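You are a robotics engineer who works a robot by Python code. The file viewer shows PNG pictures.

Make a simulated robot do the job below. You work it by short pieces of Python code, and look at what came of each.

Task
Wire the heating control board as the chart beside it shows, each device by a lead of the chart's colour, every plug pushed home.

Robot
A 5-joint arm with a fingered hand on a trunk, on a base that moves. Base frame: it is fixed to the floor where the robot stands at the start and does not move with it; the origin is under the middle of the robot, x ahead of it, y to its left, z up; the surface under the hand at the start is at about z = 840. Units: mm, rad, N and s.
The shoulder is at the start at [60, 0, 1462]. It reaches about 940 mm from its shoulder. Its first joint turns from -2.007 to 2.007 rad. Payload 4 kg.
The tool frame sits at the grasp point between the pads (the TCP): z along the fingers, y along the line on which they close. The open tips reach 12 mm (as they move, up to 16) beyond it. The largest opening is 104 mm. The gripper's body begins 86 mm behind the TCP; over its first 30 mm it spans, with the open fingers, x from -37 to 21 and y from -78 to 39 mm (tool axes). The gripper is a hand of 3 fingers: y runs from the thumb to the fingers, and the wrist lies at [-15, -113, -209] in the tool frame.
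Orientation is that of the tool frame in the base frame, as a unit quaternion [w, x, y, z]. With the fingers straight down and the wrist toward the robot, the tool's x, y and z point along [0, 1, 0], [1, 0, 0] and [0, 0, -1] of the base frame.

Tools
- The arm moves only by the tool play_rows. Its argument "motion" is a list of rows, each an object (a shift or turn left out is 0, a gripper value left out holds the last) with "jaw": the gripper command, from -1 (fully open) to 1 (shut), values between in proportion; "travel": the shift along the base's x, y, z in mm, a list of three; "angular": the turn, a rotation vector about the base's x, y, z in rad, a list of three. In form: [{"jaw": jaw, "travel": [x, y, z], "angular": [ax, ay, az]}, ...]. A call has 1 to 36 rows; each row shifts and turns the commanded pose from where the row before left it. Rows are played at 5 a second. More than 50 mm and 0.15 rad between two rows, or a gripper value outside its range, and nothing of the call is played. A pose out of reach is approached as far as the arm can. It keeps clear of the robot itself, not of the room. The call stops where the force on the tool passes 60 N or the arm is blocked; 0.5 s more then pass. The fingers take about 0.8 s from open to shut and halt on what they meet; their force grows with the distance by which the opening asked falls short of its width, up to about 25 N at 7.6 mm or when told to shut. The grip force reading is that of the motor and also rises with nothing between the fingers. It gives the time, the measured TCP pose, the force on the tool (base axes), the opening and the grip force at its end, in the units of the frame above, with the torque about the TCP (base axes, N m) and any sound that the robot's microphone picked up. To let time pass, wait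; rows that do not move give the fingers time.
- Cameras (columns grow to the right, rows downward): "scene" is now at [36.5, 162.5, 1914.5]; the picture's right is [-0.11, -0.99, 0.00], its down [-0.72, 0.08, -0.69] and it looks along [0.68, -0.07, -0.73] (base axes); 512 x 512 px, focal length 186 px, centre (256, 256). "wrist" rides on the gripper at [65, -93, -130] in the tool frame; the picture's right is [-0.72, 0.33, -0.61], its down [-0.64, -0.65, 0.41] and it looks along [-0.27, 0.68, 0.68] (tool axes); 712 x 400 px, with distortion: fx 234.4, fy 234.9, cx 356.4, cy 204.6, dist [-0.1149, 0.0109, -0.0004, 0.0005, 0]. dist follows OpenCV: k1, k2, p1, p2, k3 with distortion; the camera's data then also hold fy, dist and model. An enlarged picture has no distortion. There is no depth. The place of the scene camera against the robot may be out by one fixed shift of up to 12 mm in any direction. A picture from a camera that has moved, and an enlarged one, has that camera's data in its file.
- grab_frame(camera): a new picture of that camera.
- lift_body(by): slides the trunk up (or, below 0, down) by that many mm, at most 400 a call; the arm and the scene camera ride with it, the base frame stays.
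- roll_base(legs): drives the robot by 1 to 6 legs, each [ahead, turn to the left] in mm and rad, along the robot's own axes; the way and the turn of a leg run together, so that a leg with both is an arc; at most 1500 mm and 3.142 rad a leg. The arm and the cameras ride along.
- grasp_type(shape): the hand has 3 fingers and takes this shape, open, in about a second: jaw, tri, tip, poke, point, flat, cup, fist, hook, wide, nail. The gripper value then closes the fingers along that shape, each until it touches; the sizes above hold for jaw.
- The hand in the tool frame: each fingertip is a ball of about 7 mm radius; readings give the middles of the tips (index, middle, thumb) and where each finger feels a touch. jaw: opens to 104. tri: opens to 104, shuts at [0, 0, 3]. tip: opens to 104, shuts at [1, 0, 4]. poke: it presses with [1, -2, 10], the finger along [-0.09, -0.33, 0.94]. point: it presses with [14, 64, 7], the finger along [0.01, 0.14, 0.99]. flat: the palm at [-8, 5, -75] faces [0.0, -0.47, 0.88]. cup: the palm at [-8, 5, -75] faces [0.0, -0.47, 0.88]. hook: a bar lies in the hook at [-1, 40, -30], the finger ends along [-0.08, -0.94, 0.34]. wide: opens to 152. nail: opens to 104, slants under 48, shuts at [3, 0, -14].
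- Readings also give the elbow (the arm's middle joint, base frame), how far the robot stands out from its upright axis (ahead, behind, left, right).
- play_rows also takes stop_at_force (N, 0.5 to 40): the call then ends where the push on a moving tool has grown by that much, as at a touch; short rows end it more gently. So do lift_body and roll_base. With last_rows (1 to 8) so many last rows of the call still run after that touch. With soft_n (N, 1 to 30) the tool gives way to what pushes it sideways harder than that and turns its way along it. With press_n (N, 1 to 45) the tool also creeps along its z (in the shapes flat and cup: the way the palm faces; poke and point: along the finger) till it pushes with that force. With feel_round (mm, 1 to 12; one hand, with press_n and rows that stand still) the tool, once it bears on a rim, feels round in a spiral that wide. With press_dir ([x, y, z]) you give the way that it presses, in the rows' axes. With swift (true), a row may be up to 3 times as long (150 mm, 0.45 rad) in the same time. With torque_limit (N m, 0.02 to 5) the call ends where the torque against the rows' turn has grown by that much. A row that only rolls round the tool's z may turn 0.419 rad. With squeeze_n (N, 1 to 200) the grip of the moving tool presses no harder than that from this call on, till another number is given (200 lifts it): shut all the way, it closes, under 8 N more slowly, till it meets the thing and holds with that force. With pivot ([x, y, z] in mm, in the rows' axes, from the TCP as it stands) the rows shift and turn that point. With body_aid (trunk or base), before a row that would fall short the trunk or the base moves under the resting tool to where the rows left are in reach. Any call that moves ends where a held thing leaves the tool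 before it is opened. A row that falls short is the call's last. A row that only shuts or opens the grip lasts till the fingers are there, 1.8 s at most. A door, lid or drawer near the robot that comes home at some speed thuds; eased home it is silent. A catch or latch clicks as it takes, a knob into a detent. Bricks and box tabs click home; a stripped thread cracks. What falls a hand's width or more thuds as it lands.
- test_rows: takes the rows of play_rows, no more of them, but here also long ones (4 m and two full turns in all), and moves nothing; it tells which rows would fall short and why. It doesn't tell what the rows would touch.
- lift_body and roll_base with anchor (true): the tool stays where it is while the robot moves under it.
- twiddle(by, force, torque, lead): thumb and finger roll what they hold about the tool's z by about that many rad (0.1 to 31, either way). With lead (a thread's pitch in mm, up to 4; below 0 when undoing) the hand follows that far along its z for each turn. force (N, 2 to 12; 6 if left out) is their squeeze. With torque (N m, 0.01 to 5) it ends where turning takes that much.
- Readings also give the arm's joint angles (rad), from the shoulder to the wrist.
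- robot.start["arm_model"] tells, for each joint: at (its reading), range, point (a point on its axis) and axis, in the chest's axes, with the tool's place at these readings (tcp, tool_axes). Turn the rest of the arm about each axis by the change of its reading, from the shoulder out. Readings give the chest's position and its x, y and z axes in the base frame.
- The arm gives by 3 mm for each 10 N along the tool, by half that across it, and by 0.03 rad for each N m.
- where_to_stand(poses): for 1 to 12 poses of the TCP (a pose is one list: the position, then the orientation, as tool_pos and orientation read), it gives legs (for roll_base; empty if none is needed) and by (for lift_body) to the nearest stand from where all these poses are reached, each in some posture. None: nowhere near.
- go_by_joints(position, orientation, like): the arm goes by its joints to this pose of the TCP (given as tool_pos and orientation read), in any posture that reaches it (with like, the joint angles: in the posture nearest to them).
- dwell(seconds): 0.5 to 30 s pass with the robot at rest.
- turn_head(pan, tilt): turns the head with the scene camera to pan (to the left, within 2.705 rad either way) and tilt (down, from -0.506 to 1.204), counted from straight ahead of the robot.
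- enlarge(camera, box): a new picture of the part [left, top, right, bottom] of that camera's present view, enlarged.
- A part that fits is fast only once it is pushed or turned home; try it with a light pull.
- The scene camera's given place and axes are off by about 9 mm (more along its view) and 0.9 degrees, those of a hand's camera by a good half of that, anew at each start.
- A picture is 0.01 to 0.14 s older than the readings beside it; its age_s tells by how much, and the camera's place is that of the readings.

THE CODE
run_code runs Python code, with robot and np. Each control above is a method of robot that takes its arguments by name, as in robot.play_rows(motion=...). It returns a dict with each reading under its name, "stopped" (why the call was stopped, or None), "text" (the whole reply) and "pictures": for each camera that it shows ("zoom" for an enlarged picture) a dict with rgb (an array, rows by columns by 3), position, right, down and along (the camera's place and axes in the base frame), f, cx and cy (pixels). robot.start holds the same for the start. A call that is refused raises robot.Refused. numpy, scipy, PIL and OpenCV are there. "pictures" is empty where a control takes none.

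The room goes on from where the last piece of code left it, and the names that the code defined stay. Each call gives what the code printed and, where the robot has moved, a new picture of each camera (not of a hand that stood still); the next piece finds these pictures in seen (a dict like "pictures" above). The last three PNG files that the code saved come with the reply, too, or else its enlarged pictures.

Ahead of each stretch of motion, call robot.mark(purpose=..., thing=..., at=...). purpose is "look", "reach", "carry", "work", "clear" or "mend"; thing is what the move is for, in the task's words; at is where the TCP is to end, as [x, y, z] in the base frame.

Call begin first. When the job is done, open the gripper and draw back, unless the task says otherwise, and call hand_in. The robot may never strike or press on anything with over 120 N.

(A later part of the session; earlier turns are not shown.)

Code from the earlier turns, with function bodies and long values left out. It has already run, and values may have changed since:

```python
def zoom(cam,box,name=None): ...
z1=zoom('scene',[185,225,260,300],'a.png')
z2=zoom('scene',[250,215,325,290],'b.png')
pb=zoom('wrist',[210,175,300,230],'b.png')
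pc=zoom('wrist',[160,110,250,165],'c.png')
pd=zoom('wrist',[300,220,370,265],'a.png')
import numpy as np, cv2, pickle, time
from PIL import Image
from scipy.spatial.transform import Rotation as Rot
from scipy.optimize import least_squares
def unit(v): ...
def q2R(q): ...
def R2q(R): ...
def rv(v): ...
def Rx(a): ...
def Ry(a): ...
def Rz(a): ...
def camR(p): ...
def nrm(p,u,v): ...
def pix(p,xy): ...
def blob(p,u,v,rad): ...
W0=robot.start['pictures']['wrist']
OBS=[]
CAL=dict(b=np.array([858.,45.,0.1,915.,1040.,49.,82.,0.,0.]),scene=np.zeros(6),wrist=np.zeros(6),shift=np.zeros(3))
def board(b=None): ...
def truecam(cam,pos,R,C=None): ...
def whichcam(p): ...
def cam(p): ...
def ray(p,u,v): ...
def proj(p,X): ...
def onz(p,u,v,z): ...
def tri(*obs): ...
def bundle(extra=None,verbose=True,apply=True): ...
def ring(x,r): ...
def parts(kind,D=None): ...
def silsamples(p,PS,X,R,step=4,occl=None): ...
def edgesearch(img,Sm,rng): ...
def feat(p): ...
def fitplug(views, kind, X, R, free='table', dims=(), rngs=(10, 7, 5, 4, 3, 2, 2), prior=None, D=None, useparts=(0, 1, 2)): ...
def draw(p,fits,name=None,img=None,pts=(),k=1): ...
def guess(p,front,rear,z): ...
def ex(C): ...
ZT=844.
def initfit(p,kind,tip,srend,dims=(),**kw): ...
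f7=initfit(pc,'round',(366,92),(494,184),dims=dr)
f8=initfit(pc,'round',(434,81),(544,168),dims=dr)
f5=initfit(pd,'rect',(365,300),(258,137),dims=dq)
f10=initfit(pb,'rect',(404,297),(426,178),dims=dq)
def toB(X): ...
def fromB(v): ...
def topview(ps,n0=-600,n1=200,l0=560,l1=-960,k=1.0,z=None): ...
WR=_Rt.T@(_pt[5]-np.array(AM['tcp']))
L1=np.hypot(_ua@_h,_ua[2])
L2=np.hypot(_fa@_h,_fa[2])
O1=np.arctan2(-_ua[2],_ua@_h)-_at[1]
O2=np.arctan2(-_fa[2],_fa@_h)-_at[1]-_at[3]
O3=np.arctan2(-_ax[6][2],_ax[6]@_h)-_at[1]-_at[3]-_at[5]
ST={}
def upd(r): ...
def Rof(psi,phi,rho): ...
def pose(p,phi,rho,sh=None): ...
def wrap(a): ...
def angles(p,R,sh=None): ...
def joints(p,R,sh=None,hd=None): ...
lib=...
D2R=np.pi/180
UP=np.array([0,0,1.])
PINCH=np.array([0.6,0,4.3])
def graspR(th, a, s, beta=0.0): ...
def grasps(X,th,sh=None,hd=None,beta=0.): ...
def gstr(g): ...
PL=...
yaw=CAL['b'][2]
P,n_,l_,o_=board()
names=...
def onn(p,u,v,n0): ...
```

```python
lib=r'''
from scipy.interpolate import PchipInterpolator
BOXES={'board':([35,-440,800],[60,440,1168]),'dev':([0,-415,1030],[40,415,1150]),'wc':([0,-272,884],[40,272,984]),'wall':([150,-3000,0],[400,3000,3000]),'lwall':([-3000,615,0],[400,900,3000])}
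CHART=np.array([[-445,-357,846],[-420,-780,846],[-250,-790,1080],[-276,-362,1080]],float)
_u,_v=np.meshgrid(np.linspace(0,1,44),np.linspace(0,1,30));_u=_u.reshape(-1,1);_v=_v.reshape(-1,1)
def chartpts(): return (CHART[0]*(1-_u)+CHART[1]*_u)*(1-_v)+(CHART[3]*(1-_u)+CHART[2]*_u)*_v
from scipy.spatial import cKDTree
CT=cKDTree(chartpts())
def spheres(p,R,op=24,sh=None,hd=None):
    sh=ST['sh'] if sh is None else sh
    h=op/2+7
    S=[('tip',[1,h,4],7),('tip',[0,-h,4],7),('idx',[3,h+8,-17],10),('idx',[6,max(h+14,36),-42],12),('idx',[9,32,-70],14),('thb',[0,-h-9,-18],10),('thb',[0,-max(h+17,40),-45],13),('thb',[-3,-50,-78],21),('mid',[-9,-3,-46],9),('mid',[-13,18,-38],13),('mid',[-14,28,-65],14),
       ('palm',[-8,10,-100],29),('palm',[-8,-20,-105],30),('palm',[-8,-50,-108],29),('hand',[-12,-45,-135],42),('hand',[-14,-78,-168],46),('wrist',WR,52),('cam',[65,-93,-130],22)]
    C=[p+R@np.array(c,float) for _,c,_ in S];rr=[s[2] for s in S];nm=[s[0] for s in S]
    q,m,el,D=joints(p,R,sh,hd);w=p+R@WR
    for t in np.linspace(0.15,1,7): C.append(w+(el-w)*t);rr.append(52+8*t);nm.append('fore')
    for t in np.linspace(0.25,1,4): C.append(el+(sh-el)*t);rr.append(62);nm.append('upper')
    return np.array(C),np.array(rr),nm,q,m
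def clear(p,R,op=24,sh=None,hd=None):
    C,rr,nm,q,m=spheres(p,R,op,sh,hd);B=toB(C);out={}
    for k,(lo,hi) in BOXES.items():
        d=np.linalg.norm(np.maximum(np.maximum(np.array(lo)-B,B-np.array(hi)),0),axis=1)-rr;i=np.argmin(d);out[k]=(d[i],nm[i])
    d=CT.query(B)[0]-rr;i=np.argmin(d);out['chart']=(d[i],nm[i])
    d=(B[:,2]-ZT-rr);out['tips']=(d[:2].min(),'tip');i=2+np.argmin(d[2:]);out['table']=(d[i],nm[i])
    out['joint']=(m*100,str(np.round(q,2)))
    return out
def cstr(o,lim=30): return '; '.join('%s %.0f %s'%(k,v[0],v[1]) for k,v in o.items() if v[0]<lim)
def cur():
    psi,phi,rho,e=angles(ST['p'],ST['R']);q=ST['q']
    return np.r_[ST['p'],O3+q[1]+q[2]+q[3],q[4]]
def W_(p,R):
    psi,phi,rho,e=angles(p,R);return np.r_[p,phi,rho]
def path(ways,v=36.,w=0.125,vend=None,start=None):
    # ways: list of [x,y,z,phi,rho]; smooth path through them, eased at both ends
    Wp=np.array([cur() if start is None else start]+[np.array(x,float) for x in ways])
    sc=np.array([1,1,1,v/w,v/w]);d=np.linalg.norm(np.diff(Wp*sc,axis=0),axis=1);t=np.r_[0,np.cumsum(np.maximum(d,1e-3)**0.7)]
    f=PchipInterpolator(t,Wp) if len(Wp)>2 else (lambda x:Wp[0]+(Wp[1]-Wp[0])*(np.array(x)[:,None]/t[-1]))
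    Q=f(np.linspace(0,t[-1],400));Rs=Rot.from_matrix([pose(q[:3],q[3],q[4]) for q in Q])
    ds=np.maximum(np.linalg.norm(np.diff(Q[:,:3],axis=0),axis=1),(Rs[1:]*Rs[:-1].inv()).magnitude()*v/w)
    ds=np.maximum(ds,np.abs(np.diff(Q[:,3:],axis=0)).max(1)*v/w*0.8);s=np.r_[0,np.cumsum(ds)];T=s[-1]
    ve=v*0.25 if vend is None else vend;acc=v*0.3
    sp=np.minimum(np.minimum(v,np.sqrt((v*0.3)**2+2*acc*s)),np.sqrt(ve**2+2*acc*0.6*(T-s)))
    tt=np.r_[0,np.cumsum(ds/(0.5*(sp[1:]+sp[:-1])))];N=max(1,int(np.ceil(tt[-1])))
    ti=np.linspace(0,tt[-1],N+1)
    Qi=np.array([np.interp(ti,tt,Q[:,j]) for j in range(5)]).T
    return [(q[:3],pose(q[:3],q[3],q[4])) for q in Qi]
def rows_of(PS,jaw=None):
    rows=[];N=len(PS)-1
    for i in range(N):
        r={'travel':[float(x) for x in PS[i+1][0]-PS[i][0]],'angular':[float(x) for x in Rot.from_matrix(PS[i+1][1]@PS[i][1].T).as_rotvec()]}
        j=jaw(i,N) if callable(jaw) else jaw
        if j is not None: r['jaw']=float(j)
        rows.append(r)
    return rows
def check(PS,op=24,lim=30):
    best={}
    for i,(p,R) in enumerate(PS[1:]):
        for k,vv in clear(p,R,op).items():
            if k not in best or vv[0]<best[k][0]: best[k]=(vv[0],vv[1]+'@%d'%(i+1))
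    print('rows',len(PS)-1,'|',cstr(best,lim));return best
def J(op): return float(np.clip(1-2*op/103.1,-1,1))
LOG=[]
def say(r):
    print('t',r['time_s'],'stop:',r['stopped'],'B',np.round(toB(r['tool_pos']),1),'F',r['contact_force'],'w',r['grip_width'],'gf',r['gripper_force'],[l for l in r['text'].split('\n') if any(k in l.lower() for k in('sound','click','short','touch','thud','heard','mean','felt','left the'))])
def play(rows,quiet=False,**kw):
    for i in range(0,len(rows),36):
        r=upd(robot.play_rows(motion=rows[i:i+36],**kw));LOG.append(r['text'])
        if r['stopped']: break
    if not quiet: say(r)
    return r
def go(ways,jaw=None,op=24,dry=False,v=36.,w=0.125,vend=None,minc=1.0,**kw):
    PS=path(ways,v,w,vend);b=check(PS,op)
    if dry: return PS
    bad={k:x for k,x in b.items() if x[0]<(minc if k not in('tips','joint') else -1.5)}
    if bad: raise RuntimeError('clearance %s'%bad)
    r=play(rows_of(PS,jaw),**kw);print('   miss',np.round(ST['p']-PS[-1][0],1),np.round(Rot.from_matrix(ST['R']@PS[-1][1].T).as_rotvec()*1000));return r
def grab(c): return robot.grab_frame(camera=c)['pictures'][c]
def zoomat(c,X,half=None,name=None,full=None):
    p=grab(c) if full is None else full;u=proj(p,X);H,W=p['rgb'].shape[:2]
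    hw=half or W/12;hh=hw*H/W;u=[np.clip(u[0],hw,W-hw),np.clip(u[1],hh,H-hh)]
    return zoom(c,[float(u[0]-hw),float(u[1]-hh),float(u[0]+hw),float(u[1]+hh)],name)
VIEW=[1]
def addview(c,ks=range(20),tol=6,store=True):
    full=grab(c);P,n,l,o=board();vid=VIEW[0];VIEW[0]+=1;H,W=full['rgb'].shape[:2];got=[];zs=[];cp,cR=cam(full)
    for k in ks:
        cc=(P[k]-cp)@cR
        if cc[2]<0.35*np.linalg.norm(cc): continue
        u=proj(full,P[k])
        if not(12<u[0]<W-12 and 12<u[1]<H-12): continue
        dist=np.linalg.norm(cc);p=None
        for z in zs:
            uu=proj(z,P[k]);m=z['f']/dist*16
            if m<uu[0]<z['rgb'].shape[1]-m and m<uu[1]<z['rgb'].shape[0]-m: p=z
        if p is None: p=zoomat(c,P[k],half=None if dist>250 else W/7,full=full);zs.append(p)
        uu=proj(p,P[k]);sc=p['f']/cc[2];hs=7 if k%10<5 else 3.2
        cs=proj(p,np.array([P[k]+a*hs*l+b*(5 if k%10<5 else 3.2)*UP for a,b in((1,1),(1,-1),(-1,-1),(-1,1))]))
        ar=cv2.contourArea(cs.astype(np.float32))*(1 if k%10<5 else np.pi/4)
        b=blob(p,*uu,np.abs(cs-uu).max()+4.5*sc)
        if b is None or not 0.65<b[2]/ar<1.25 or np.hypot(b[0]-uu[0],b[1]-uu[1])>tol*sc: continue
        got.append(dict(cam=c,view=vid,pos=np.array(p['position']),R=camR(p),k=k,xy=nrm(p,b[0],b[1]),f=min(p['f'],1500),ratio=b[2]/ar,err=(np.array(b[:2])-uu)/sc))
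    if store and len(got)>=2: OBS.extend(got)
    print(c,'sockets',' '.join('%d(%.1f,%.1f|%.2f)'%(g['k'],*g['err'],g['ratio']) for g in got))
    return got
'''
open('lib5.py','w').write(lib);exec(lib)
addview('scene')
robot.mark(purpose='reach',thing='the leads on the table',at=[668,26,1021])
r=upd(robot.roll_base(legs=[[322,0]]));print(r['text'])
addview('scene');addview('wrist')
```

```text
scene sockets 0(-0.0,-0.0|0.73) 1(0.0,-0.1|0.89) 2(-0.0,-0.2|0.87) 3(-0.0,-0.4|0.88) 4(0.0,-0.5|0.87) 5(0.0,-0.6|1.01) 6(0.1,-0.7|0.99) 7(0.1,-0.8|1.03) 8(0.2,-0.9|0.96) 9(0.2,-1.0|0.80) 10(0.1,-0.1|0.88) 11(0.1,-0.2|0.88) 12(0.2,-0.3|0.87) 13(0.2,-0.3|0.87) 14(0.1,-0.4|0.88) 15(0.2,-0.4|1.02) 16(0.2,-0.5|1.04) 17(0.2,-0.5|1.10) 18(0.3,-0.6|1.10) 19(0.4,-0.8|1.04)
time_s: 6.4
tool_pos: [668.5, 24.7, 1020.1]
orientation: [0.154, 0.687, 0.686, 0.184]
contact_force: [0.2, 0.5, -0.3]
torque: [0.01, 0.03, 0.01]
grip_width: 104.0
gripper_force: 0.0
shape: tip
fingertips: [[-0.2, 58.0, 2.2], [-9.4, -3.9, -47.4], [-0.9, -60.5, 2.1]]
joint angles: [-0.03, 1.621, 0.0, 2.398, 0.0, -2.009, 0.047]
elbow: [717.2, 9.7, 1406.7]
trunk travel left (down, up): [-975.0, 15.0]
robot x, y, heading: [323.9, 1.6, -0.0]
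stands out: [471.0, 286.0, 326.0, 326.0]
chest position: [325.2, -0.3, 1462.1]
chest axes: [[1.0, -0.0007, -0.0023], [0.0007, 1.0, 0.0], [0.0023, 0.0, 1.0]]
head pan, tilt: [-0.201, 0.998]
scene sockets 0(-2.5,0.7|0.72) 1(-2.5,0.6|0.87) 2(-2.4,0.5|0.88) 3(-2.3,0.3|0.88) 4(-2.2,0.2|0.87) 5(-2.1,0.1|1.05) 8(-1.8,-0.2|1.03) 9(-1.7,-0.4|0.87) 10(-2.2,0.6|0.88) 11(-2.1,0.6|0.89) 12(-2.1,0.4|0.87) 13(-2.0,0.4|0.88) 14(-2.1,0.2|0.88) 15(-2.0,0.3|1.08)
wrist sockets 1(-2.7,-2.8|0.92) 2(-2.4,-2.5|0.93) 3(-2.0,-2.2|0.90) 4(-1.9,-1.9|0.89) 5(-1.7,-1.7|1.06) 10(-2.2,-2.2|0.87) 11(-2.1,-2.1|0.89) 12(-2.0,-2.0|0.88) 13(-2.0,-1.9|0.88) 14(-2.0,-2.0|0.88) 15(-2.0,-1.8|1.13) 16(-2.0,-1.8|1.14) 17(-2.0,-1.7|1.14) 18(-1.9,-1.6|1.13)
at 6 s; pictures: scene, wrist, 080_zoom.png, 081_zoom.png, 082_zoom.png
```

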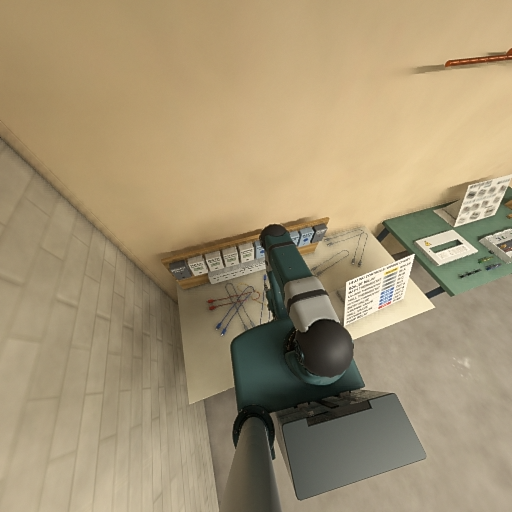

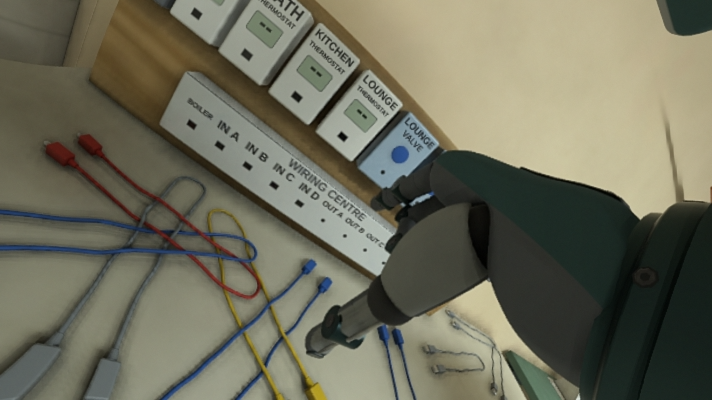

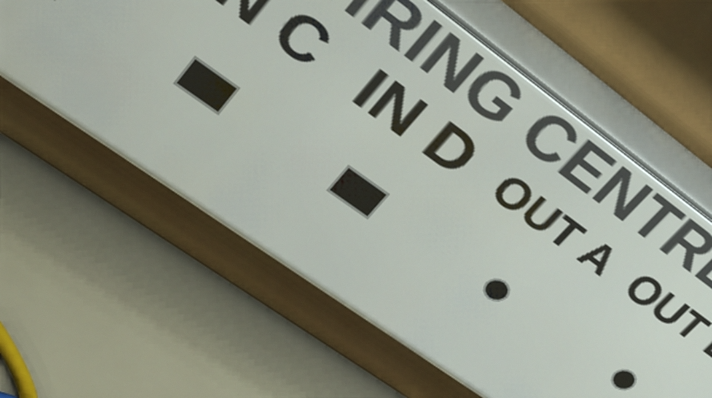

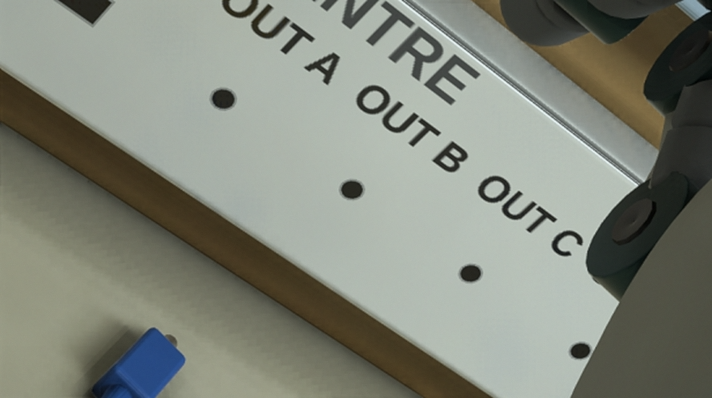

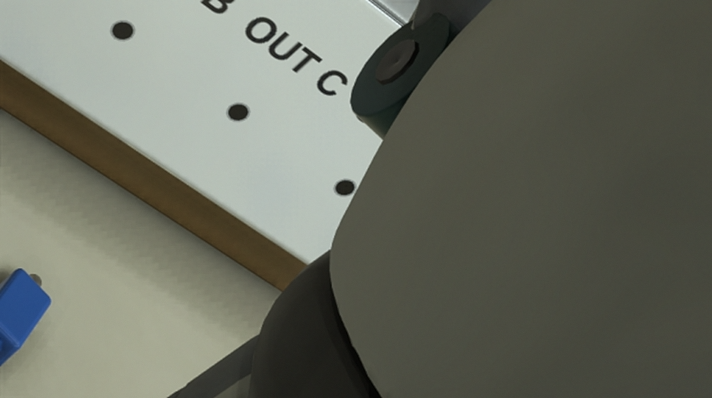

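```python
s=bundle(ex)
P,n_,l_,o_=board();yaw=CAL['b'][2]
wf=grab('wrist')
# re-fit plugs in old and new views with free height
for nm,f,pw in (('rb',f8,pc),('ra',f7,pc),('g1b',f10,pb),('ya',f5,pd)):
    z=zoomat('wrist',f['X'],half=70,full=wf)
    g=fitplug([(pw,None)],f['kind'],f['X'],f['R'],rngs=(12,8,6,4,3))
    h=fitplug([(z,None)],f['kind'],g['X'],g['R'],rngs=(25,18,12,8,6,4,3))
    t=tri((pw,*proj(pw,g['X'])),(z,*proj(z,h['X'])));print(nm,g['X'],h['X'],t,round(h['good'],2))
z=zoomat('wrist',fromB([-88,-250,850]),full=wf)
b4=[fitplug([(z,None)],'round',fromB([v[0],v[1],ZT+6]),Rz(v[2]*D2R+yaw),rngs=(25,18,12,8,6,4,3)) for v in (PL['b4a'],PL['b4b'])]
draw(z,b4,'a.png')
for f in b4: print(toB(f['X']),np.degrees(np.arctan2(f['R'][1,0],f['R'][0,0])-yaw),f['good'])
print(toB(ST['sh']))
```

```text
b [ 883.3956   39.0463    0.1101  918.2429 1048.2481   49.9998   84.0001    0.0172   -0.1321] 
 sd [3.7867 3.2201 0.0028 3.1228 3.1187 0.0049 0.0098 0.0515 0.2336]
scene [ 2.048  -2.9845  3.9707  0.0097  0.0058  0.0046] [-0.6131 -4.1531 -1.5121]
wrist [-0.5018 -0.9486 -0.4985  0.0024 -0.0061 -0.0111] 
 sd [2.8287 2.8041 3.9273 0.0024 0.0024 0.0017]
(('scene', 0), 20, 0.04, array([-0.1,  0.1,  0.2]), array([-0.1, -0.3,  0. ]))
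(('scene', 1), 20, 0.05, array([-0. ,  0. , -0.1]), array([0.2, 0.1, 0. ]))
(('scene', 2), 14, 0.05, array([ 0.1, -0.1, -0.1]), array([-0.3, -0.1, -0.3]))
(('wrist', 0), 15, 0.13, array([-0.2,  0.2,  0. ]), array([-0.3, -0.8,  1.1]))
(('wrist', 3), 14, 0.13, array([ 0.2, -0.1, -0. ]), array([-0.5,  1.4, -0. ]))
rb [766.3 324.6 850. ] [768.  326.4 850. ] (array([767.6, 325.6, 849.9]), [0.7, 0.7]) 0.91
ra [724.9 320.7 850. ] [726.1 322.3 850. ] (array([725.8, 321.5, 850. ]), [0.6, 0.6]) 0.92
g1b [588.2 111.2 850. ] [589.1 112.3 850. ] (array([589.2, 111.8, 849.4]), [0.5, 0.5]) 0.86
ya [629.3 -43.9 850. ] [630.8 -43.4 850. ] (array([631.3, -44.3, 848.7]), [0.2, 0.2]) 1.0
[ -93.3 -222.1  850. ] 8.071987673287808 0.9379310344827586
[ -87.5 -263.7  850. ] 7.8841858102389635 0.94
[-499.5   15.6 1462. ]
at 6 s; pictures: a.png
```

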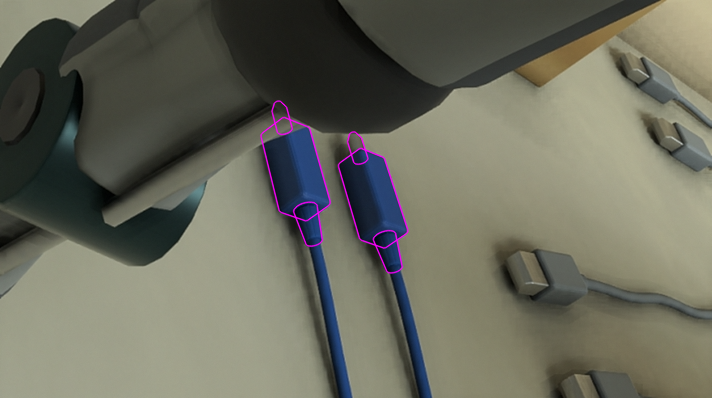

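```python
def hdg(R): return np.arctan2(R[1,0],R[0,0])
for f in b4:
    for eta in (0,5,10):
        for g in grasps(f['X']+[0,0,2],hdg(f['R'])+eta*D2R): print(eta,gstr(g),cstr(clear(g['p'],g['R'])),np.degrees([g['phi'],g['rho']]))
g=[g for g in grasps(b4[0]['X']+[0,0,2],hdg(b4[0]['R'])) if g['s']<0][0]
w=np.r_[g['p']+[0,0,45],g['phi'],g['rho']]
PS=go([w],dry=True)
rows=rows_of(PS);print(robot.test_rows(motion=rows)['text'])
```

```text
0 (R fwd a=53 m=0.69) tips 1 tip; table 10 mid [28.8 65.5]
5 (L rev a=-71 m=-1.98) board -42 hand; dev -30 fore; wc -33 hand; wall -36 wrist; tips 1 tip; table -4 mid; joint -198 [ 0.3  2.1  0.2  2.1 -1.8] [ 165.2 -101.5]
5 (R fwd a=42 m=0.85) tips 1 tip; table 14 thb [36.3 56.4]
10 (L rev a=-53 m=-1.40) board -53 fore; dev -54 fore; wc -42 hand; wall -15 wrist; tips 1 tip; table 10 mid; joint -140 [ 0.3  2.1  0.2  1.9 -2. ] [ 151.1 -114.6]
10 (R fwd a=34 m=0.95) tips 1 tip; table 16 thb [41.2 48.7]
0 (R fwd a=45 m=0.87) tips 1 tip; table 13 thb [34.2 59.2]
5 (L rev a=-56 m=-1.72) board -51 fore; dev -54 fore; wc -33 hand; wall -21 wrist; tips 1 tip; table 7 mid; joint -172 [ 0.4  2.1  0.2  2.  -2. ] [ 153.4 -112.2]
5 (R fwd a=37 m=0.97) tips 1 tip; table 16 thb [39.8 51.1]
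10 (L rev a=-44 m=-1.33) board -53 fore; dev -50 fore; wc -40 hand; wall -1 wrist; tips 1 tip; table 14 thb; joint -133 [ 0.4  2.1  0.2  1.8 -2.1] [ 144.9 -122. ]
10 (R fwd a=30 m=1.01) tips 1 tip; table 17 thb [43.7 43.9]
rows 14 | joint 1 [-0.   1.6  2.4 -2.   0.1]@1
every row is in reach
fingertips at the last pose, as now bent (base frame): [[826.0, -248.0, 899.0], [767.0, -199.0, 922.0], [796.0, -134.0, 899.0]]
at 6 s; pictures: scene, wrist
```

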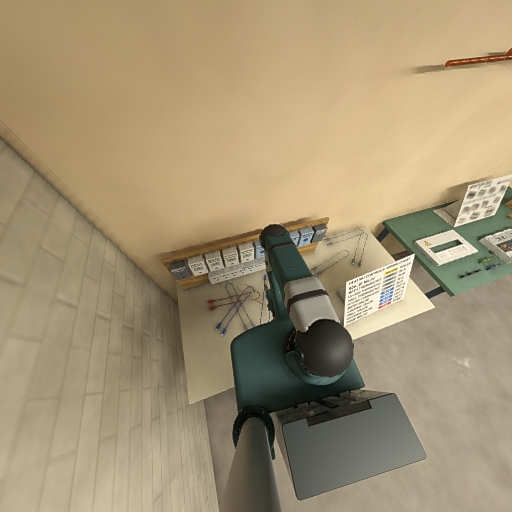

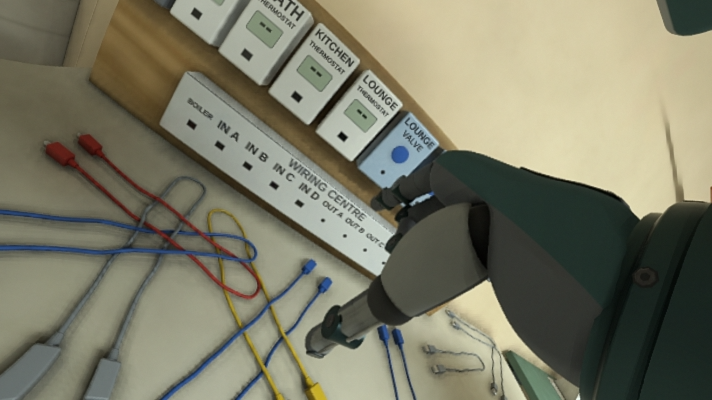

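```python
robot.mark(purpose='reach',thing='first plug of the blue lead for the kitchen valve',at=[float(x) for x in g['p']])
w=np.r_[g['p']+[0,0,35],g['phi'],g['rho']]
r=go([w],jaw=J(26));print(r['fingertips'])
wf=grab('wrist');addview('wrist');addview('scene')
z=zoomat('wrist',b4[0]['X']+[0,0,15],half=100,full=wf)
draw(z,b4,'a.png',pts=[ST['p']+ST['R']@np.array(t) for t in r['fingertips']])
zoomat('scene',ST['p']+ST['R']@np.array([0,-40,-80]),half=50,name='b.png')
```

```text
rows 14 | joint 1 [-0.   1.6  2.4 -2.   0.1]@1
t 9.7 stop: None B [ -99.6 -221.8  889.9] F [0.5, 0.0, -0.4] w 24.8 gf 0.0 []
   miss [-2.6  0.5  0.8] [ 3. -3.  1.]
[[-0.4, 20.3, 4.4], [-9.4, -3.9, -47.4], [0.4, -20.6, 3.3]]
wrist sockets 
scene sockets 0(-0.5,0.2|0.72) 1(-0.5,0.2|0.88) 2(-0.5,0.2|0.89) 3(-0.5,0.1|0.87) 4(-0.5,0.1|0.87) 5(-0.5,0.1|1.07) 6(-0.5,0.1|1.09) 7(-0.5,0.1|1.07) 8(-0.4,0.0|1.02) 10(-0.5,0.2|0.88) 11(-0.5,0.3|0.89) 12(-0.5,0.2|0.88) 13(-0.5,0.2|0.88) 14(-0.5,0.1|0.88) 15(-0.5,0.1|1.15) 16(-0.5,0.2|1.12) 17(-0.4,0.1|1.10) 18(-0.5,0.2|1.08) 19(-0.5,0.3|1.11)
at 10 s; pictures: scene, wrist, a.png, b.png
```

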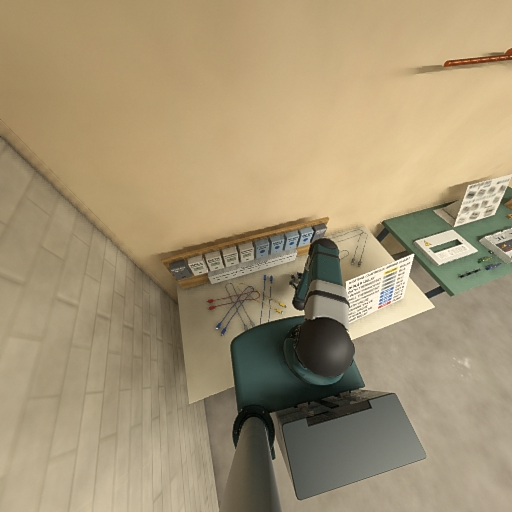

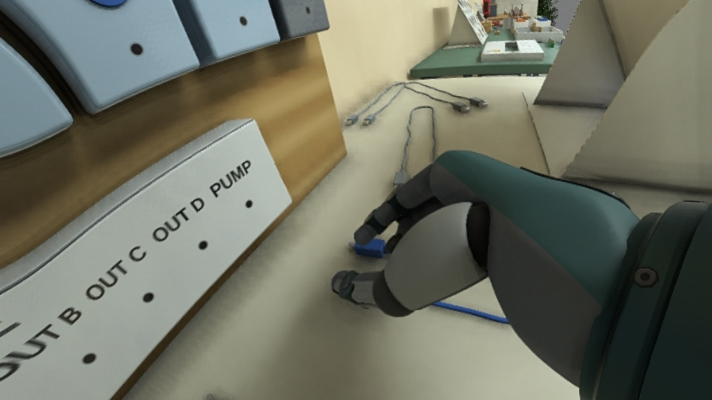

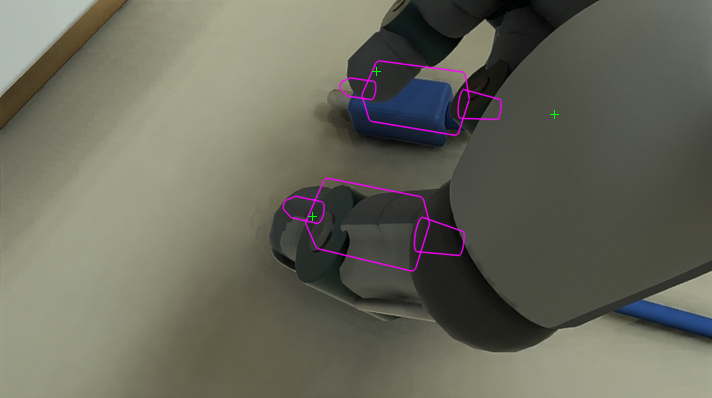

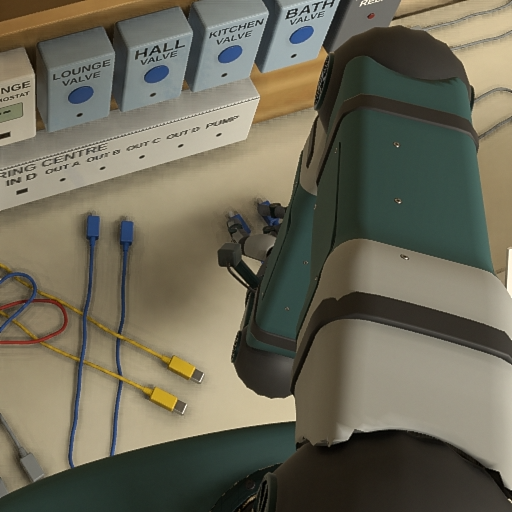

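```python
print(np.round(proj(wf,P[[7,8,9,16,17,18,19]]),1))
man={7:(137,49),8:(243,21),16:(89,357),17:(148,297),18:(203,245),19:(249,204)}
vid=VIEW[0];VIEW[0]+=1
for k,(u,v) in man.items():
    p=zoom('wrist',[u-59,max(v-33,0),u+59,max(v-33,0)+66]);uv=pix(p,nrm(wf,u,v));b=blob(p,*uv,70);print(k,uv,b)
    if b: OBS.append(dict(cam='wrist',view=vid,pos=np.array(p['position']),R=camR(p),k=k,xy=nrm(p,b[0],b[1]),f=min(p['f'],700)))
zb4=z
s=bundle(ex);P,n_,l_,o_=board();yaw=CAL['b'][2]
draw(z,[],'a.png',pts=[ST['p']+ST['R']@np.array(t) for t in r['fingertips']])
```

```text
[[145.6  44.8]
 [250.1  18.5]
 [312.8   8.6]
 [ 96.4 353.9]
 [155.3 293. ]
 [209.7 241.2]
 [254.8 200.6]]
7 [401.8 226.5] (np.float64(398.58030348510573), np.float64(226.2173828816479), np.float64(2374.149299439334))
8 [381.1 167.1] (np.float64(382.20302472140895), np.float64(166.66518382498307), np.float64(1127.7753202786362))
16 [351.6 201.4] (np.float64(350.373553909915), np.float64(209.09541532190923), np.float64(2708.384829202111))
17 [412.  170.8] (np.float64(412.5870656907145), np.float64(173.4717603891194), np.float64(1821.4884039604508))
18 [388.5 184.9] (np.float64(388.93727222501553), np.float64(186.54167285920977), np.float64(1684.2302367573448))
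19 [373.6 198.7] (np.float64(373.78911333267285), np.float64(199.21128693921247), np.float64(1289.3887629870874))
b [ 886.6223   41.2627    0.1122  919.7056 1049.6946   50.0002   83.9993    0.023    -0.0207] 
 sd [2.689  1.0691 0.0019 2.6809 2.6788 0.0048 0.0095 0.047  0.1883]
scene [ 1.647  -4.0116  4.4588  0.0092  0.0049  0.0029] [ 1.8477 -3.4434  0.0842]
wrist [-0.1618 -4.2368  1.5996  0.0033 -0.0082 -0.0118] 
 sd [1.4595 1.287  3.3324 0.0015 0.0019 0.0015]
(('scene', 0), 20, 0.04, array([-0.1,  0.1,  0.2]), array([ 0.1, -0.3,  0. ]))
(('scene', 1), 20, 0.05, array([-0.,  0., -0.]), array([-0. ,  0.1, -0.1]))
(('scene', 2), 14, 0.04, array([ 0.1, -0.1, -0.1]), array([-0.1, -0.1, -0.1]))
(('scene', 5), 19, 0.04, array([ 0. , -0. , -0.1]), array([-0.1, -0. , -0.1]))
(('wrist', 0), 15, 0.13, array([-0.2, -0. ,  0. ]), array([-0.6, -1. ,  0.6]))
(('wrist', 3), 14, 0.13, array([ 0.3,  0.1, -0.1]), array([-0.7,  1.5, -0.2]))
(('wrist', 6), 6, 0.07, array([-0.1, -0.1,  0.1]), array([-0.2, -1. ,  0.5]))
at 10 s; pictures: a.png
```

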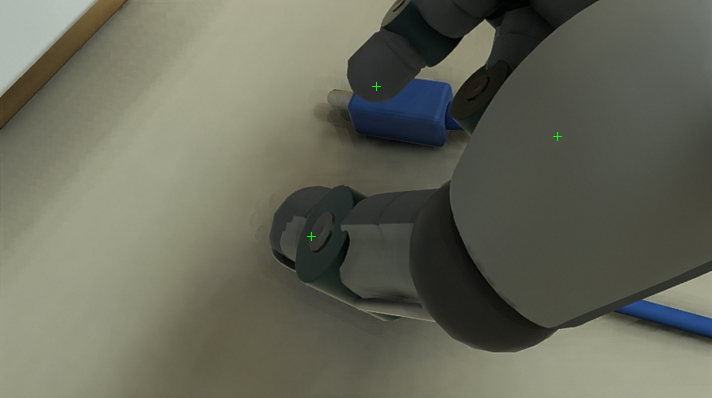

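```python
np.set_printoptions(precision=2)
def rel(r,p):
    R=q2R(r['orientation']);return R.T@(np.array(p['position'])-r['tool_pos']),R.T@camR(p)
D=[(robot.start,W0),({'tool_pos':[668.5,24.7,1020.1],'orientation':[0.154,0.687,0.686,0.184]},[dict(position=o['pos'],right=o['R'][:,0],down=o['R'][:,1],along=o['R'][:,2]) for o in OBS if o['view']==3][0]),(r,wf)]
M0=rel(*D[0])[1]
for a,b in D:
    t,M=rel(a,b);print(t,Rot.from_matrix(M@M0.T).as_rotvec()*1000)
print(r['text'])
def fk(q,chest=None,hd=None):
    chest=ST['chest'] if chest is None else chest;hd=ST['hd'] if hd is None else hd
    psi=hd-q[0];sh=chest+Rz(hd)@[60,-0.1,0.1];a1=O1+q[1];a2=O2+q[1]+q[2];R=Rof(psi,O3+q[1]+q[2]+q[3],q[4])
    w=sh+Rz(psi)@np.array([L1*np.cos(a1)+L2*np.cos(a2),0,-L1*np.sin(a1)-L2*np.sin(a2)]);return w-R@WR,R
print(fk(ST['q'])[0],ST['p'])
zf=zoomat('wrist',ST['p'],half=60,full=wf,name='a.png');print(zf['f'])
```

```text
[  63.67  -93.63 -130.77] [0. 0. 0.]
[  64.84  -92.69 -130.88] [-0.4   1.35  0.04]
[  67.88  -92.91 -129.52] [-0.58 -1.98 -0.12]
time_s: 9.7
tool_pos: [808.8, -192.4, 889.9]
orientation: [-0.057, 0.888, 0.112, 0.443]
contact_force: [0.5, 0.0, -0.4]
torque: [-0.01, -0.02, 0.05]
grip_width: 24.8
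gripper_force: 0.0
shape: tip
fingertips: [[-0.4, 20.3, 4.4], [-9.4, -3.9, -47.4], [0.4, -20.6, 3.3]]
joint angles: [0.504, 1.778, 0.0, 1.646, 0.0, -1.349, 1.145]
elbow: [666.0, -159.0, 1357.0]
joints allow a turn about the tool's z of: [0.0, 0.0]
trunk travel left (down, up): [-975.0, 15.0]
robot x, y, heading: [324.3, 1.6, -0.0]
stands out: [508.0, 286.0, 326.0, 326.0]
chest position: [321.6, -0.5, 1462.1]
chest axes: [[1.0, -0.0007, 0.0], [0.0007, 1.0, 0.0001], [0.0, -0.0001, 1.0]]
head pan, tilt: [-0.201, 0.998]
[ 809.06 -192.98  890.38] [ 808.8 -192.4  889.9]
1338.9
at 10 s; pictures: a.png
```

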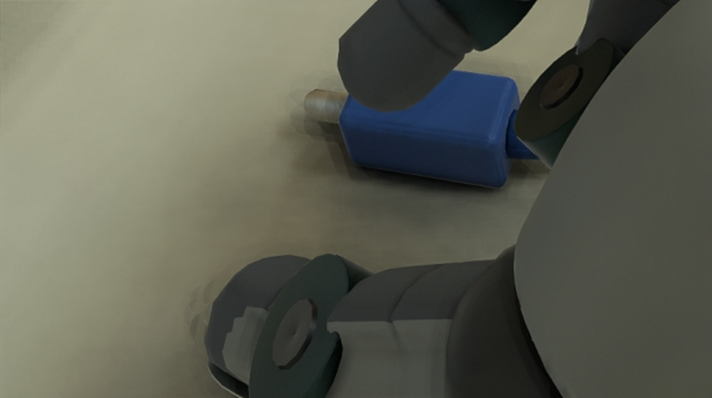

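```python
for i in range(2):
    rr=robot.grab_frame(camera='wrist');p=rr['pictures']['wrist'];print(rr['text']);print(p['position'],p['age_s'],list(rr.keys()))
print(wf['position'],seen['wrist']['position'],seen['scene']['position'])
print([ (o['view'],o['pos']) for o in OBS if o['cam']=='scene' and o['k']==1])
print(robot.test_rows(motion=[{'travel':[0,0,0]}])['text'])
```

```text
taken
[ 725.  -118.3 1022.2] 0.029 ['stopped', 'text', 'taken', 'pictures']
taken
[ 725.  -118.3 1022.2] 0.029 ['stopped', 'text', 'taken', 'pictures']
[ 725.  -118.3 1022.2] [ 725.  -118.3 1022.2] [ 343.2  156.1 1897.6]
[(0, array([  36.5,  162.5, 1914.5])), (1, array([  21.5,  156.4, 1897.6])), (2, array([ 346.8,  156.3, 1897.6])), (5, array([ 343.2,  156.1, 1897.6]))]
every row is in reach
fingertips at the last pose, as now bent (base frame): [[818.0, -211.0, 888.0], [767.0, -199.0, 911.0], [807.0, -171.0, 888.0]]
at 10 s; pictures: scene, wrist
```

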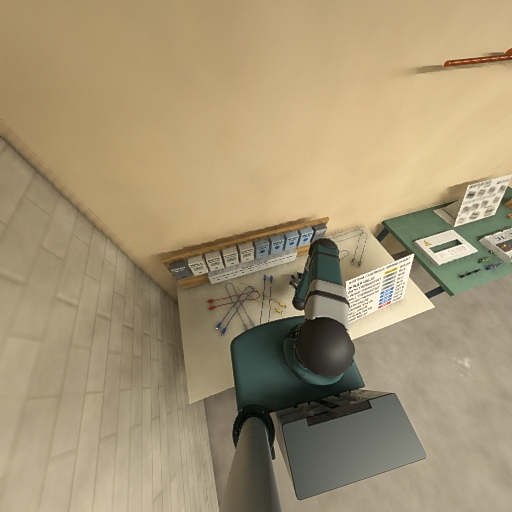

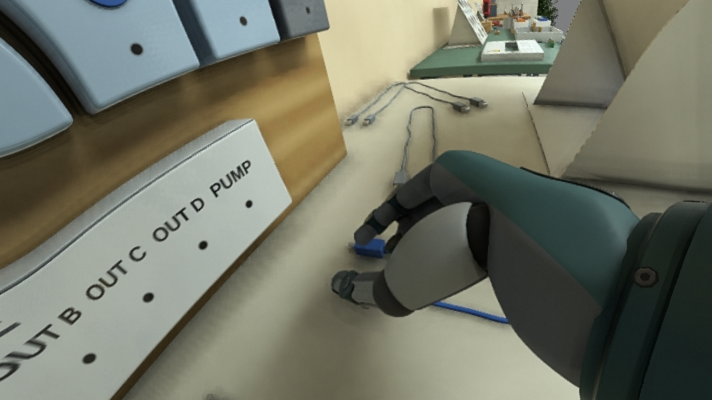

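```python
lib=r'''
MNT=dict(t=np.array([65.,-93.,-130.]),S=[])
def toolof(p):
    R=camR(p)@MNT['R'].T;return np.array(p['position'],float)-R@MNT['t'],R
_upd0=upd
def upd(r):
    _upd0(r);p=robot.grab_frame(camera='wrist')['pictures']['wrist'];ST['wf']=p;ST['pr']=ST['p'];ST['Rr']=ST['R']
    MNT['S'].append((ST['R'].T@(np.array(p['position'])-ST['p']),ST['R'].T@camR(p)))
    ST['p'],ST['R']=toolof(p);return r
def fitcircle(p,c,rad,a0,a1):
    f=feat(p);c=np.array(c,float);A=np.linspace(a0,a1,60)*D2R;nn=np.c_[np.cos(A),np.sin(A)]
    for rng in(8,4,3):
        q=c+rad*nn;Sm=np.c_[np.zeros((60,4)),q,nn];d,g=edgesearch(f,Sm,rng);t=q+d[:,None]*nn
        s=least_squares(lambda x:np.hypot(*(t-x[:2]).T)-x[2],np.r_[c,rad],loss='cauchy');c=s.x[:2];rad=s.x[2]
    return c,rad
TIPS=[]
def ex(C):
    b=C['b'];r=[(b[5]-50)/0.005,(b[6]-84)/0.01,(b[4]-b[3]-130)/0.2,b[7]/0.2,b[8]/0.3]
    P0,R0_=truecam('wrist',MNT['t'],MNT['R'],C)
    for t,xy,sg in TIPS:
        c=(np.array(t)-P0)@R0_;r+=list((c[:2]/c[2]-xy)*c[2]/sg)
    return np.array(r)
'''
open('lib6.py','w').write(lib);exec(lib)
MNT['S']=[rel(a,b) for a,b in D];MNT['R']=Rot.from_matrix([s[1] for s in MNT['S']]).mean().as_matrix()
upd(r)
c,rad=fitcircle(zf,(392,56),54,35,195);print(c,rad,rad/zf['f']*np.linalg.norm(np.array(r['fingertips'][0])-MNT['t']))
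TIPS.append((r['fingertips'][0],nrm(zf,*c),0.5))
s=bundle(ex);P,n_,l_,o_=board();yaw=CAL['b'][2]
im=draw(zf,[],pts=[ST['p']+ST['R']@np.array(t) for t in r['fingertips']]);cv2.circle(im,(int(c[0]),int(c[1])),int(rad),(255,255,0),1);Image.fromarray(im).save('a.png')
pp,RR=toolof(W0)
im=draw(W0,[],pts=[pp+RR@np.array(t) for t in robot.start['fingertips']],k=3);Image.fromarray(im[480:1150,800:1400]).save('b.png')
```

```text
[388.43  60.29] 51.21169634478222 7.173860882276035
b [ 889.5537   41.0132    0.113   916.0176 1046.0103   50.0002   83.9991    0.023    -0.0109] 
 sd [1.5858 1.0781 0.0018 1.3355 1.3323 0.0048 0.0095 0.047  0.1868]
scene [ 1.6424 -4.0113  6.9041  0.0091  0.0044  0.0022] [ 3.4034 -4.0094 -1.529 ]
wrist [-1.9306 -2.2983  5.5647  0.0033 -0.0089 -0.0122] 
 sd [0.5464 0.559  1.958  0.0015 0.0018 0.0015]
(('scene', 0), 20, 0.04, array([-0.1,  0. ,  0.1]), array([ 0.1, -0.1, -0. ]))
(('scene', 1), 20, 0.05, array([-0., -0., -0.]), array([-0.1, -0. , -0.1]))
(('scene', 2), 14, 0.04, array([ 0.1, -0.1, -0.1]), array([-0. , -0.1, -0. ]))
(('scene', 5), 19, 0.04, array([ 0. ,  0. , -0.1]), array([-0.1, -0.1,  0. ]))
(('wrist', 0), 15, 0.13, array([-0.2,  0. ,  0.1]), array([-0.5, -1.4,  0.8]))
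(('wrist', 3), 14, 0.13, array([ 0.3,  0.4, -0.1]), array([-0.7,  1.1,  0.1]))
(('wrist', 6), 6, 0.08, array([-0.2, -0.4,  0. ]), array([-0.2, -0.7,  0.5]))
at 10 s; pictures: a.png, b.png
```

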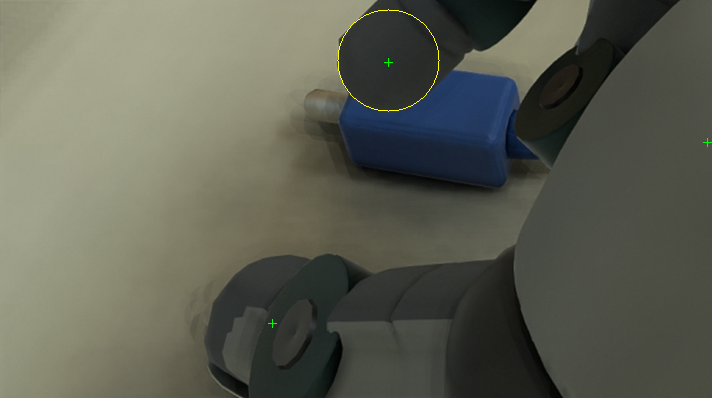

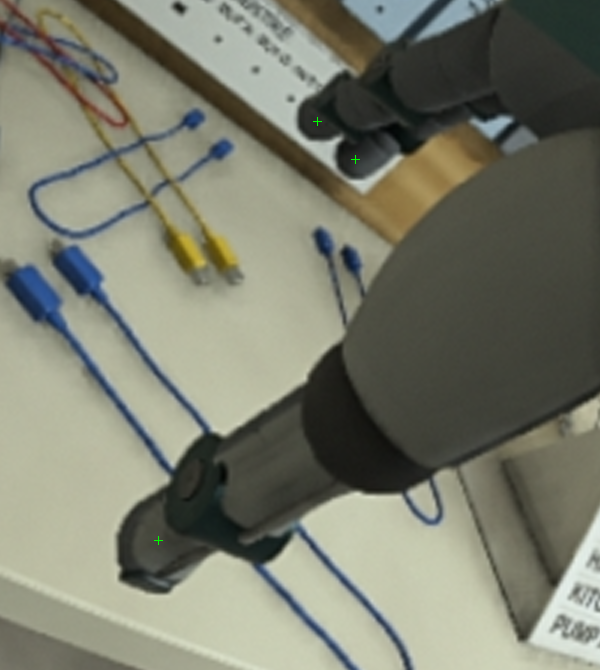

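```python
ZT=841.
def darkmask(p):
    f=cv2.GaussianBlur(p['rgb'].astype(np.float32),(0,0),1.0);mx=f.max(2);mn=f.min(2)
    m=((mx<88)&((mx-mn)<0.22*mx+6)).astype(np.uint8);m=cv2.morphologyEx(m,cv2.MORPH_OPEN,np.ones((7,7),np.uint8));m=cv2.dilate(m,np.ones((9,9),np.uint8))
    H,W=m.shape
    return lambda q:(0<=q[0]<W and 0<=q[1]<H and m[int(q[1]),int(q[0])]>0)
old=[f['X'].copy() for f in b4];oh=[hdg(f['R']) for f in b4]
X0=onz(zf,432,128,ZT+6.2)
fb=fitplug([(zf,darkmask(zf))],'round',X0,b4[1]['R'],rngs=(20,12,8,6,4,3))
fb2=fitplug([(zf,darkmask(zf))],'round',fb['X'],fb['R'],free='tablez',rngs=(4,3,2))
print(fb['X'],old[1],np.degrees(hdg(fb['R'])-oh[1]),fb['good'],fb2['X'])
Xa=old[0]+fb['X']-old[1]
zs=zoomat('scene',Xa,half=30)
fa=dict(kind='round',X=Xa,R=Rz(oh[0]+0.003))
draw(zf,[fb,fa],'a.png');draw(zs,[fb,fa],'b.png',k=2)
print(toB(Xa),toB(ST['p']))
```

```text
[ 832.61 -230.98  847.2 ] [ 825.39 -232.71  850.  ] 0.5974406698805351 0.92 [ 833.48 -232.12  845.57]
[ -92.89 -222.21  847.2 ] [-104.7  -222.68  891.82]
at 10 s; pictures: a.png, b.png
```

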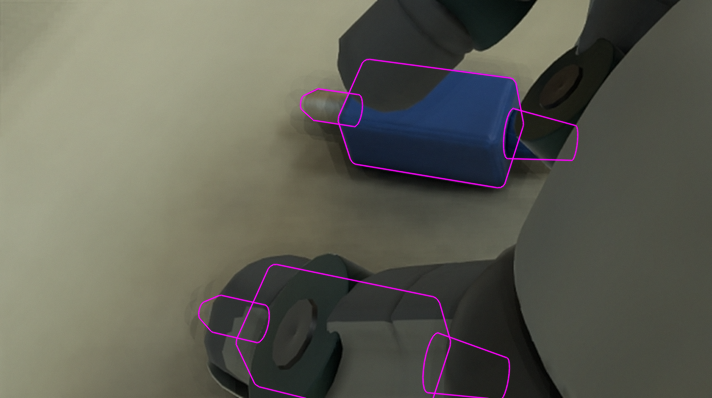

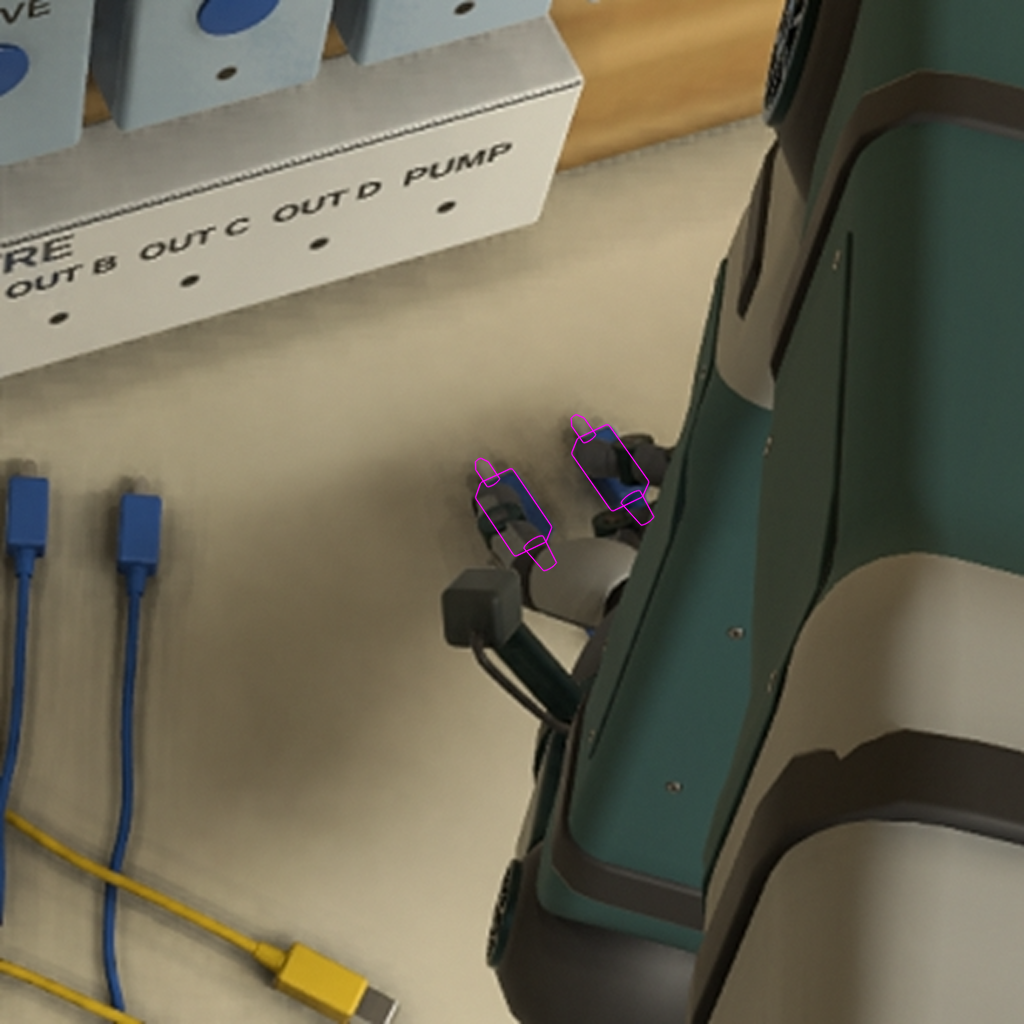

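```python
PINCH=np.array([0,0,4.0])
def best(X,th,s,mode='fwd',beta=0.):
    G=[g for g in grasps(X,th,beta=beta) if g['s']==s and (g['phi']<np.pi/2)==(mode=='fwd')]
    return max(G,key=lambda g:g['m'])
def gp(f,back=3.,h=9.):
    X=f['X']-f['R'][:,0]*back;X[2]=ZT+h;return X
g=best(gp(fa),hdg(fa['R']),-1);print(gstr(g))
r=go([np.r_[g['p']+[0,0,4],g['phi'],g['rho']]],v=20,vend=3)
r=play([{'travel':[0,0,-1.5]}]*7,stop_at_force=2.5);print(r['text'])
tips=[ST['p']+ST['R']@np.array(t) for t in r['fingertips']];print(tips,ST['pr'])
z=zoomat('wrist',ST['p'],half=60);draw(z,[fa],'a.png',pts=tips)
```

```text
(R fwd a=54 m=0.70)
rows 5 | tips 6 tip@5; table 14 mid@5
t 11.0 stop: None B [ -99.  -223.9  854.4] F [0.9, 0.2, -0.4] w 24.8 gf 0.1 []
   miss [ 0.5 -0.  -1.4] [-7.  0.  1.]
t 12.5 stop: stopped in row 5: the force on the tool changed by as much as was asked; the commanded pose now lies on the row's line, as far along as the tool got B [ -99.  -222.5  850.2] F [0.6, 0.2, 1.0] w 24.8 gf 0.0 ['touch: [[-6.7, 20.7, 11.0], -, [-5.1, -23.2, 12.2]]']
time_s: 12.5
tool_pos: [816.3, -191.2, 850.2]
orientation: [-0.056, 0.884, 0.115, 0.45]
contact_force: [0.6, 0.2, 1.0]
torque: [0.02, 0.0, -0.03]
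grip_width: 24.8
gripper_force: 0.0
shape: tip
fingertips: [[-0.4, 20.3, 4.4], [-9.4, -3.9, -47.4], [1.7, -20.3, 3.2]]
touch: [[-6.7, 20.7, 11.0], -, [-5.1, -23.2, 12.2]]
joint angles: [0.496, 1.906, 0.0, 1.461, 0.0, -1.311, 1.154]
elbow: [654.7, -148.8, 1312.6]
joints allow a turn about the tool's z of: [0.0, 0.0]
trunk travel left (down, up): [-975.0, 15.0]
robot x, y, heading: [324.3, 1.6, -0.0]
stands out: [515.0, 286.0, 326.0, 326.0]
chest position: [321.5, -0.4, 1462.1]
chest axes: [[1.0, -0.0007, 0.0001], [0.0007, 1.0, -0.0001], [-0.0001, 0.0001, 1.0]]
head pan, tilt: [-0.201, 0.998]
stopped in row 5: the force on the tool changed by as much as was asked; the commanded pose now lies on the row's line, as far along as the tool got
[array([ 824.22, -210.42,  849.01]), array([ 772.42, -198.83,  872.1 ]), array([ 814.2 , -171.06,  851.2 ])] [ 816.3 -191.2  850.2]
at 12 s; pictures: scene, wrist, a.png
```

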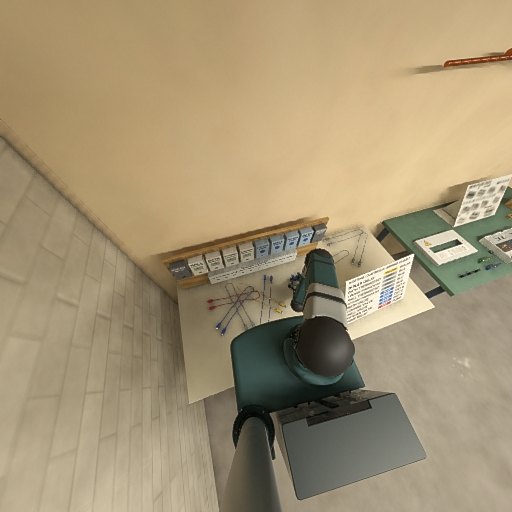

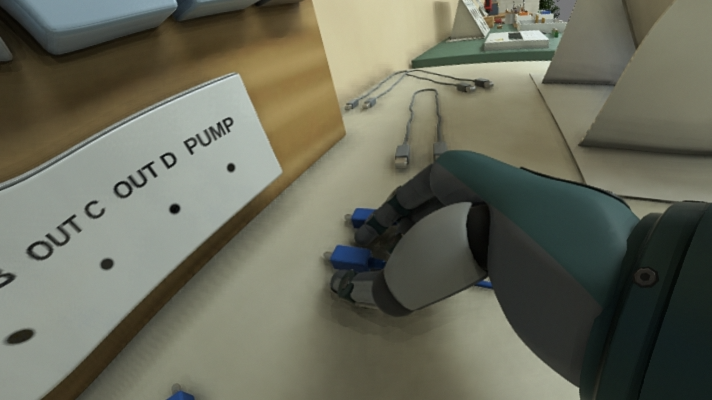

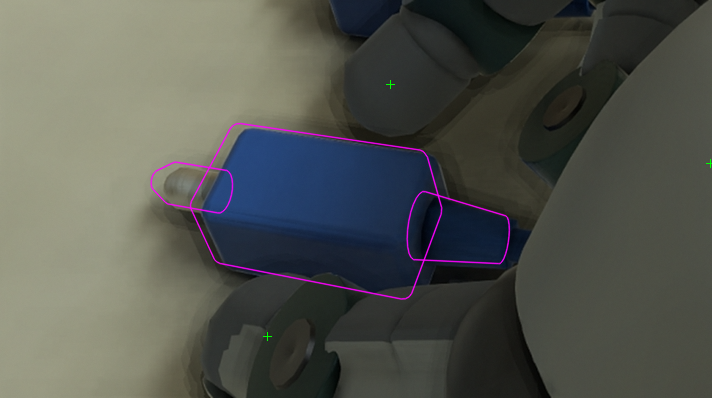

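```python
ZT=840.
zA=z
for Hc in (6.0,6.2):
    f=fitplug([(z,darkmask(z))],'round',[fa['X'][0],fa['X'][1],ZT+Hc],fa['R'],rngs=(14,10,6,4,3))
    f=fitplug([(z,darkmask(z))],'round',f['X'],f['R'],dims=('L','W','H','Lt','rt'),rngs=(4,3,2))
    print(f['X'],np.degrees(hdg(f['R'])-yaw),{k:round(float(v),2) for k,v in f['D'].items()},f['good'])
fa=f;print('in tool',ST['R'].T@(f['X']-ST['p']),ST['R'].T@f['R'])
draw(z,[f],'a.png')
print(addview('wrist'),)
```

```text
[ 828.95 -187.99  846.  ] 6.182929821673044 {'L': 3.54, 'W': 6.25, 'H': 24.92, 'r': 1.2, 'Lt': 13.65, 'rt': 3.08, 'Ls': 10.5, 'r1': 4.1, 'r2': 2.8} 0.9264705882352942
[ 825.69 -188.11  846.2 ] 4.249207013565923 {'L': -5.48, 'W': 6.21, 'H': 25.89, 'r': 1.2, 'Lt': 21.22, 'rt': 3.01, 'Ls': 10.5, 'r1': 4.1, 'r2': 2.8} 0.9230769230769231
in tool [ 1.58 -0.92 11.71] [[ 0.59  0.04  0.81]
 [ 0.07 -1.    0.01]
 [ 0.81  0.05 -0.59]]
wrist sockets 17(0.3,1.0|1.10) 18(0.4,0.9|1.09) 19(0.5,0.8|1.10)
[{'cam': 'wrist', 'view': 7, 'pos': array([ 727.5, -117.9,  980.4]), 'R': array([[-0.81, -0.21,  0.55],
       [-0.55,  0.61, -0.57],
       [-0.22, -0.76, -0.61]]), 'k': 17, 'xy': array([-1.28,  0.31]), 'f': 475.1, 'ratio': np.float64(1.1003507748632977), 'err': array([0.26, 0.96])}, {'cam': 'wrist', 'view': 7, 'pos': array([ 727.5, -117.9,  980.4]), 'R': array([[-0.81, -0.21,  0.55],
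       [-0.55,  0.61, -0.57],
       [-0.22, -0.76, -0.61]]), 'k': 18, 'xy': array([-0.84,  0.02]), 'f': 586.3, 'ratio': np.float64(1.0893663172899757), 'err': array([0.4 , 0.86])}, {'cam': 'wrist', 'view': 7, 'pos': array([ 727.5, -117.9,  980.4]), 'R': array([[-0.81, -0.21,  0.55],
       [-0.55,  0.61, -0.57],
       [-0.22, -0.76, -0.61]]), 'k': 19, 'xy': array([-0.56, -0.16]), 'f': 586.3, 'ratio': np.float64(1.1009516240796149), 'err': array([0.46, 0.75])}]
at 12 s; pictures: a.png
```

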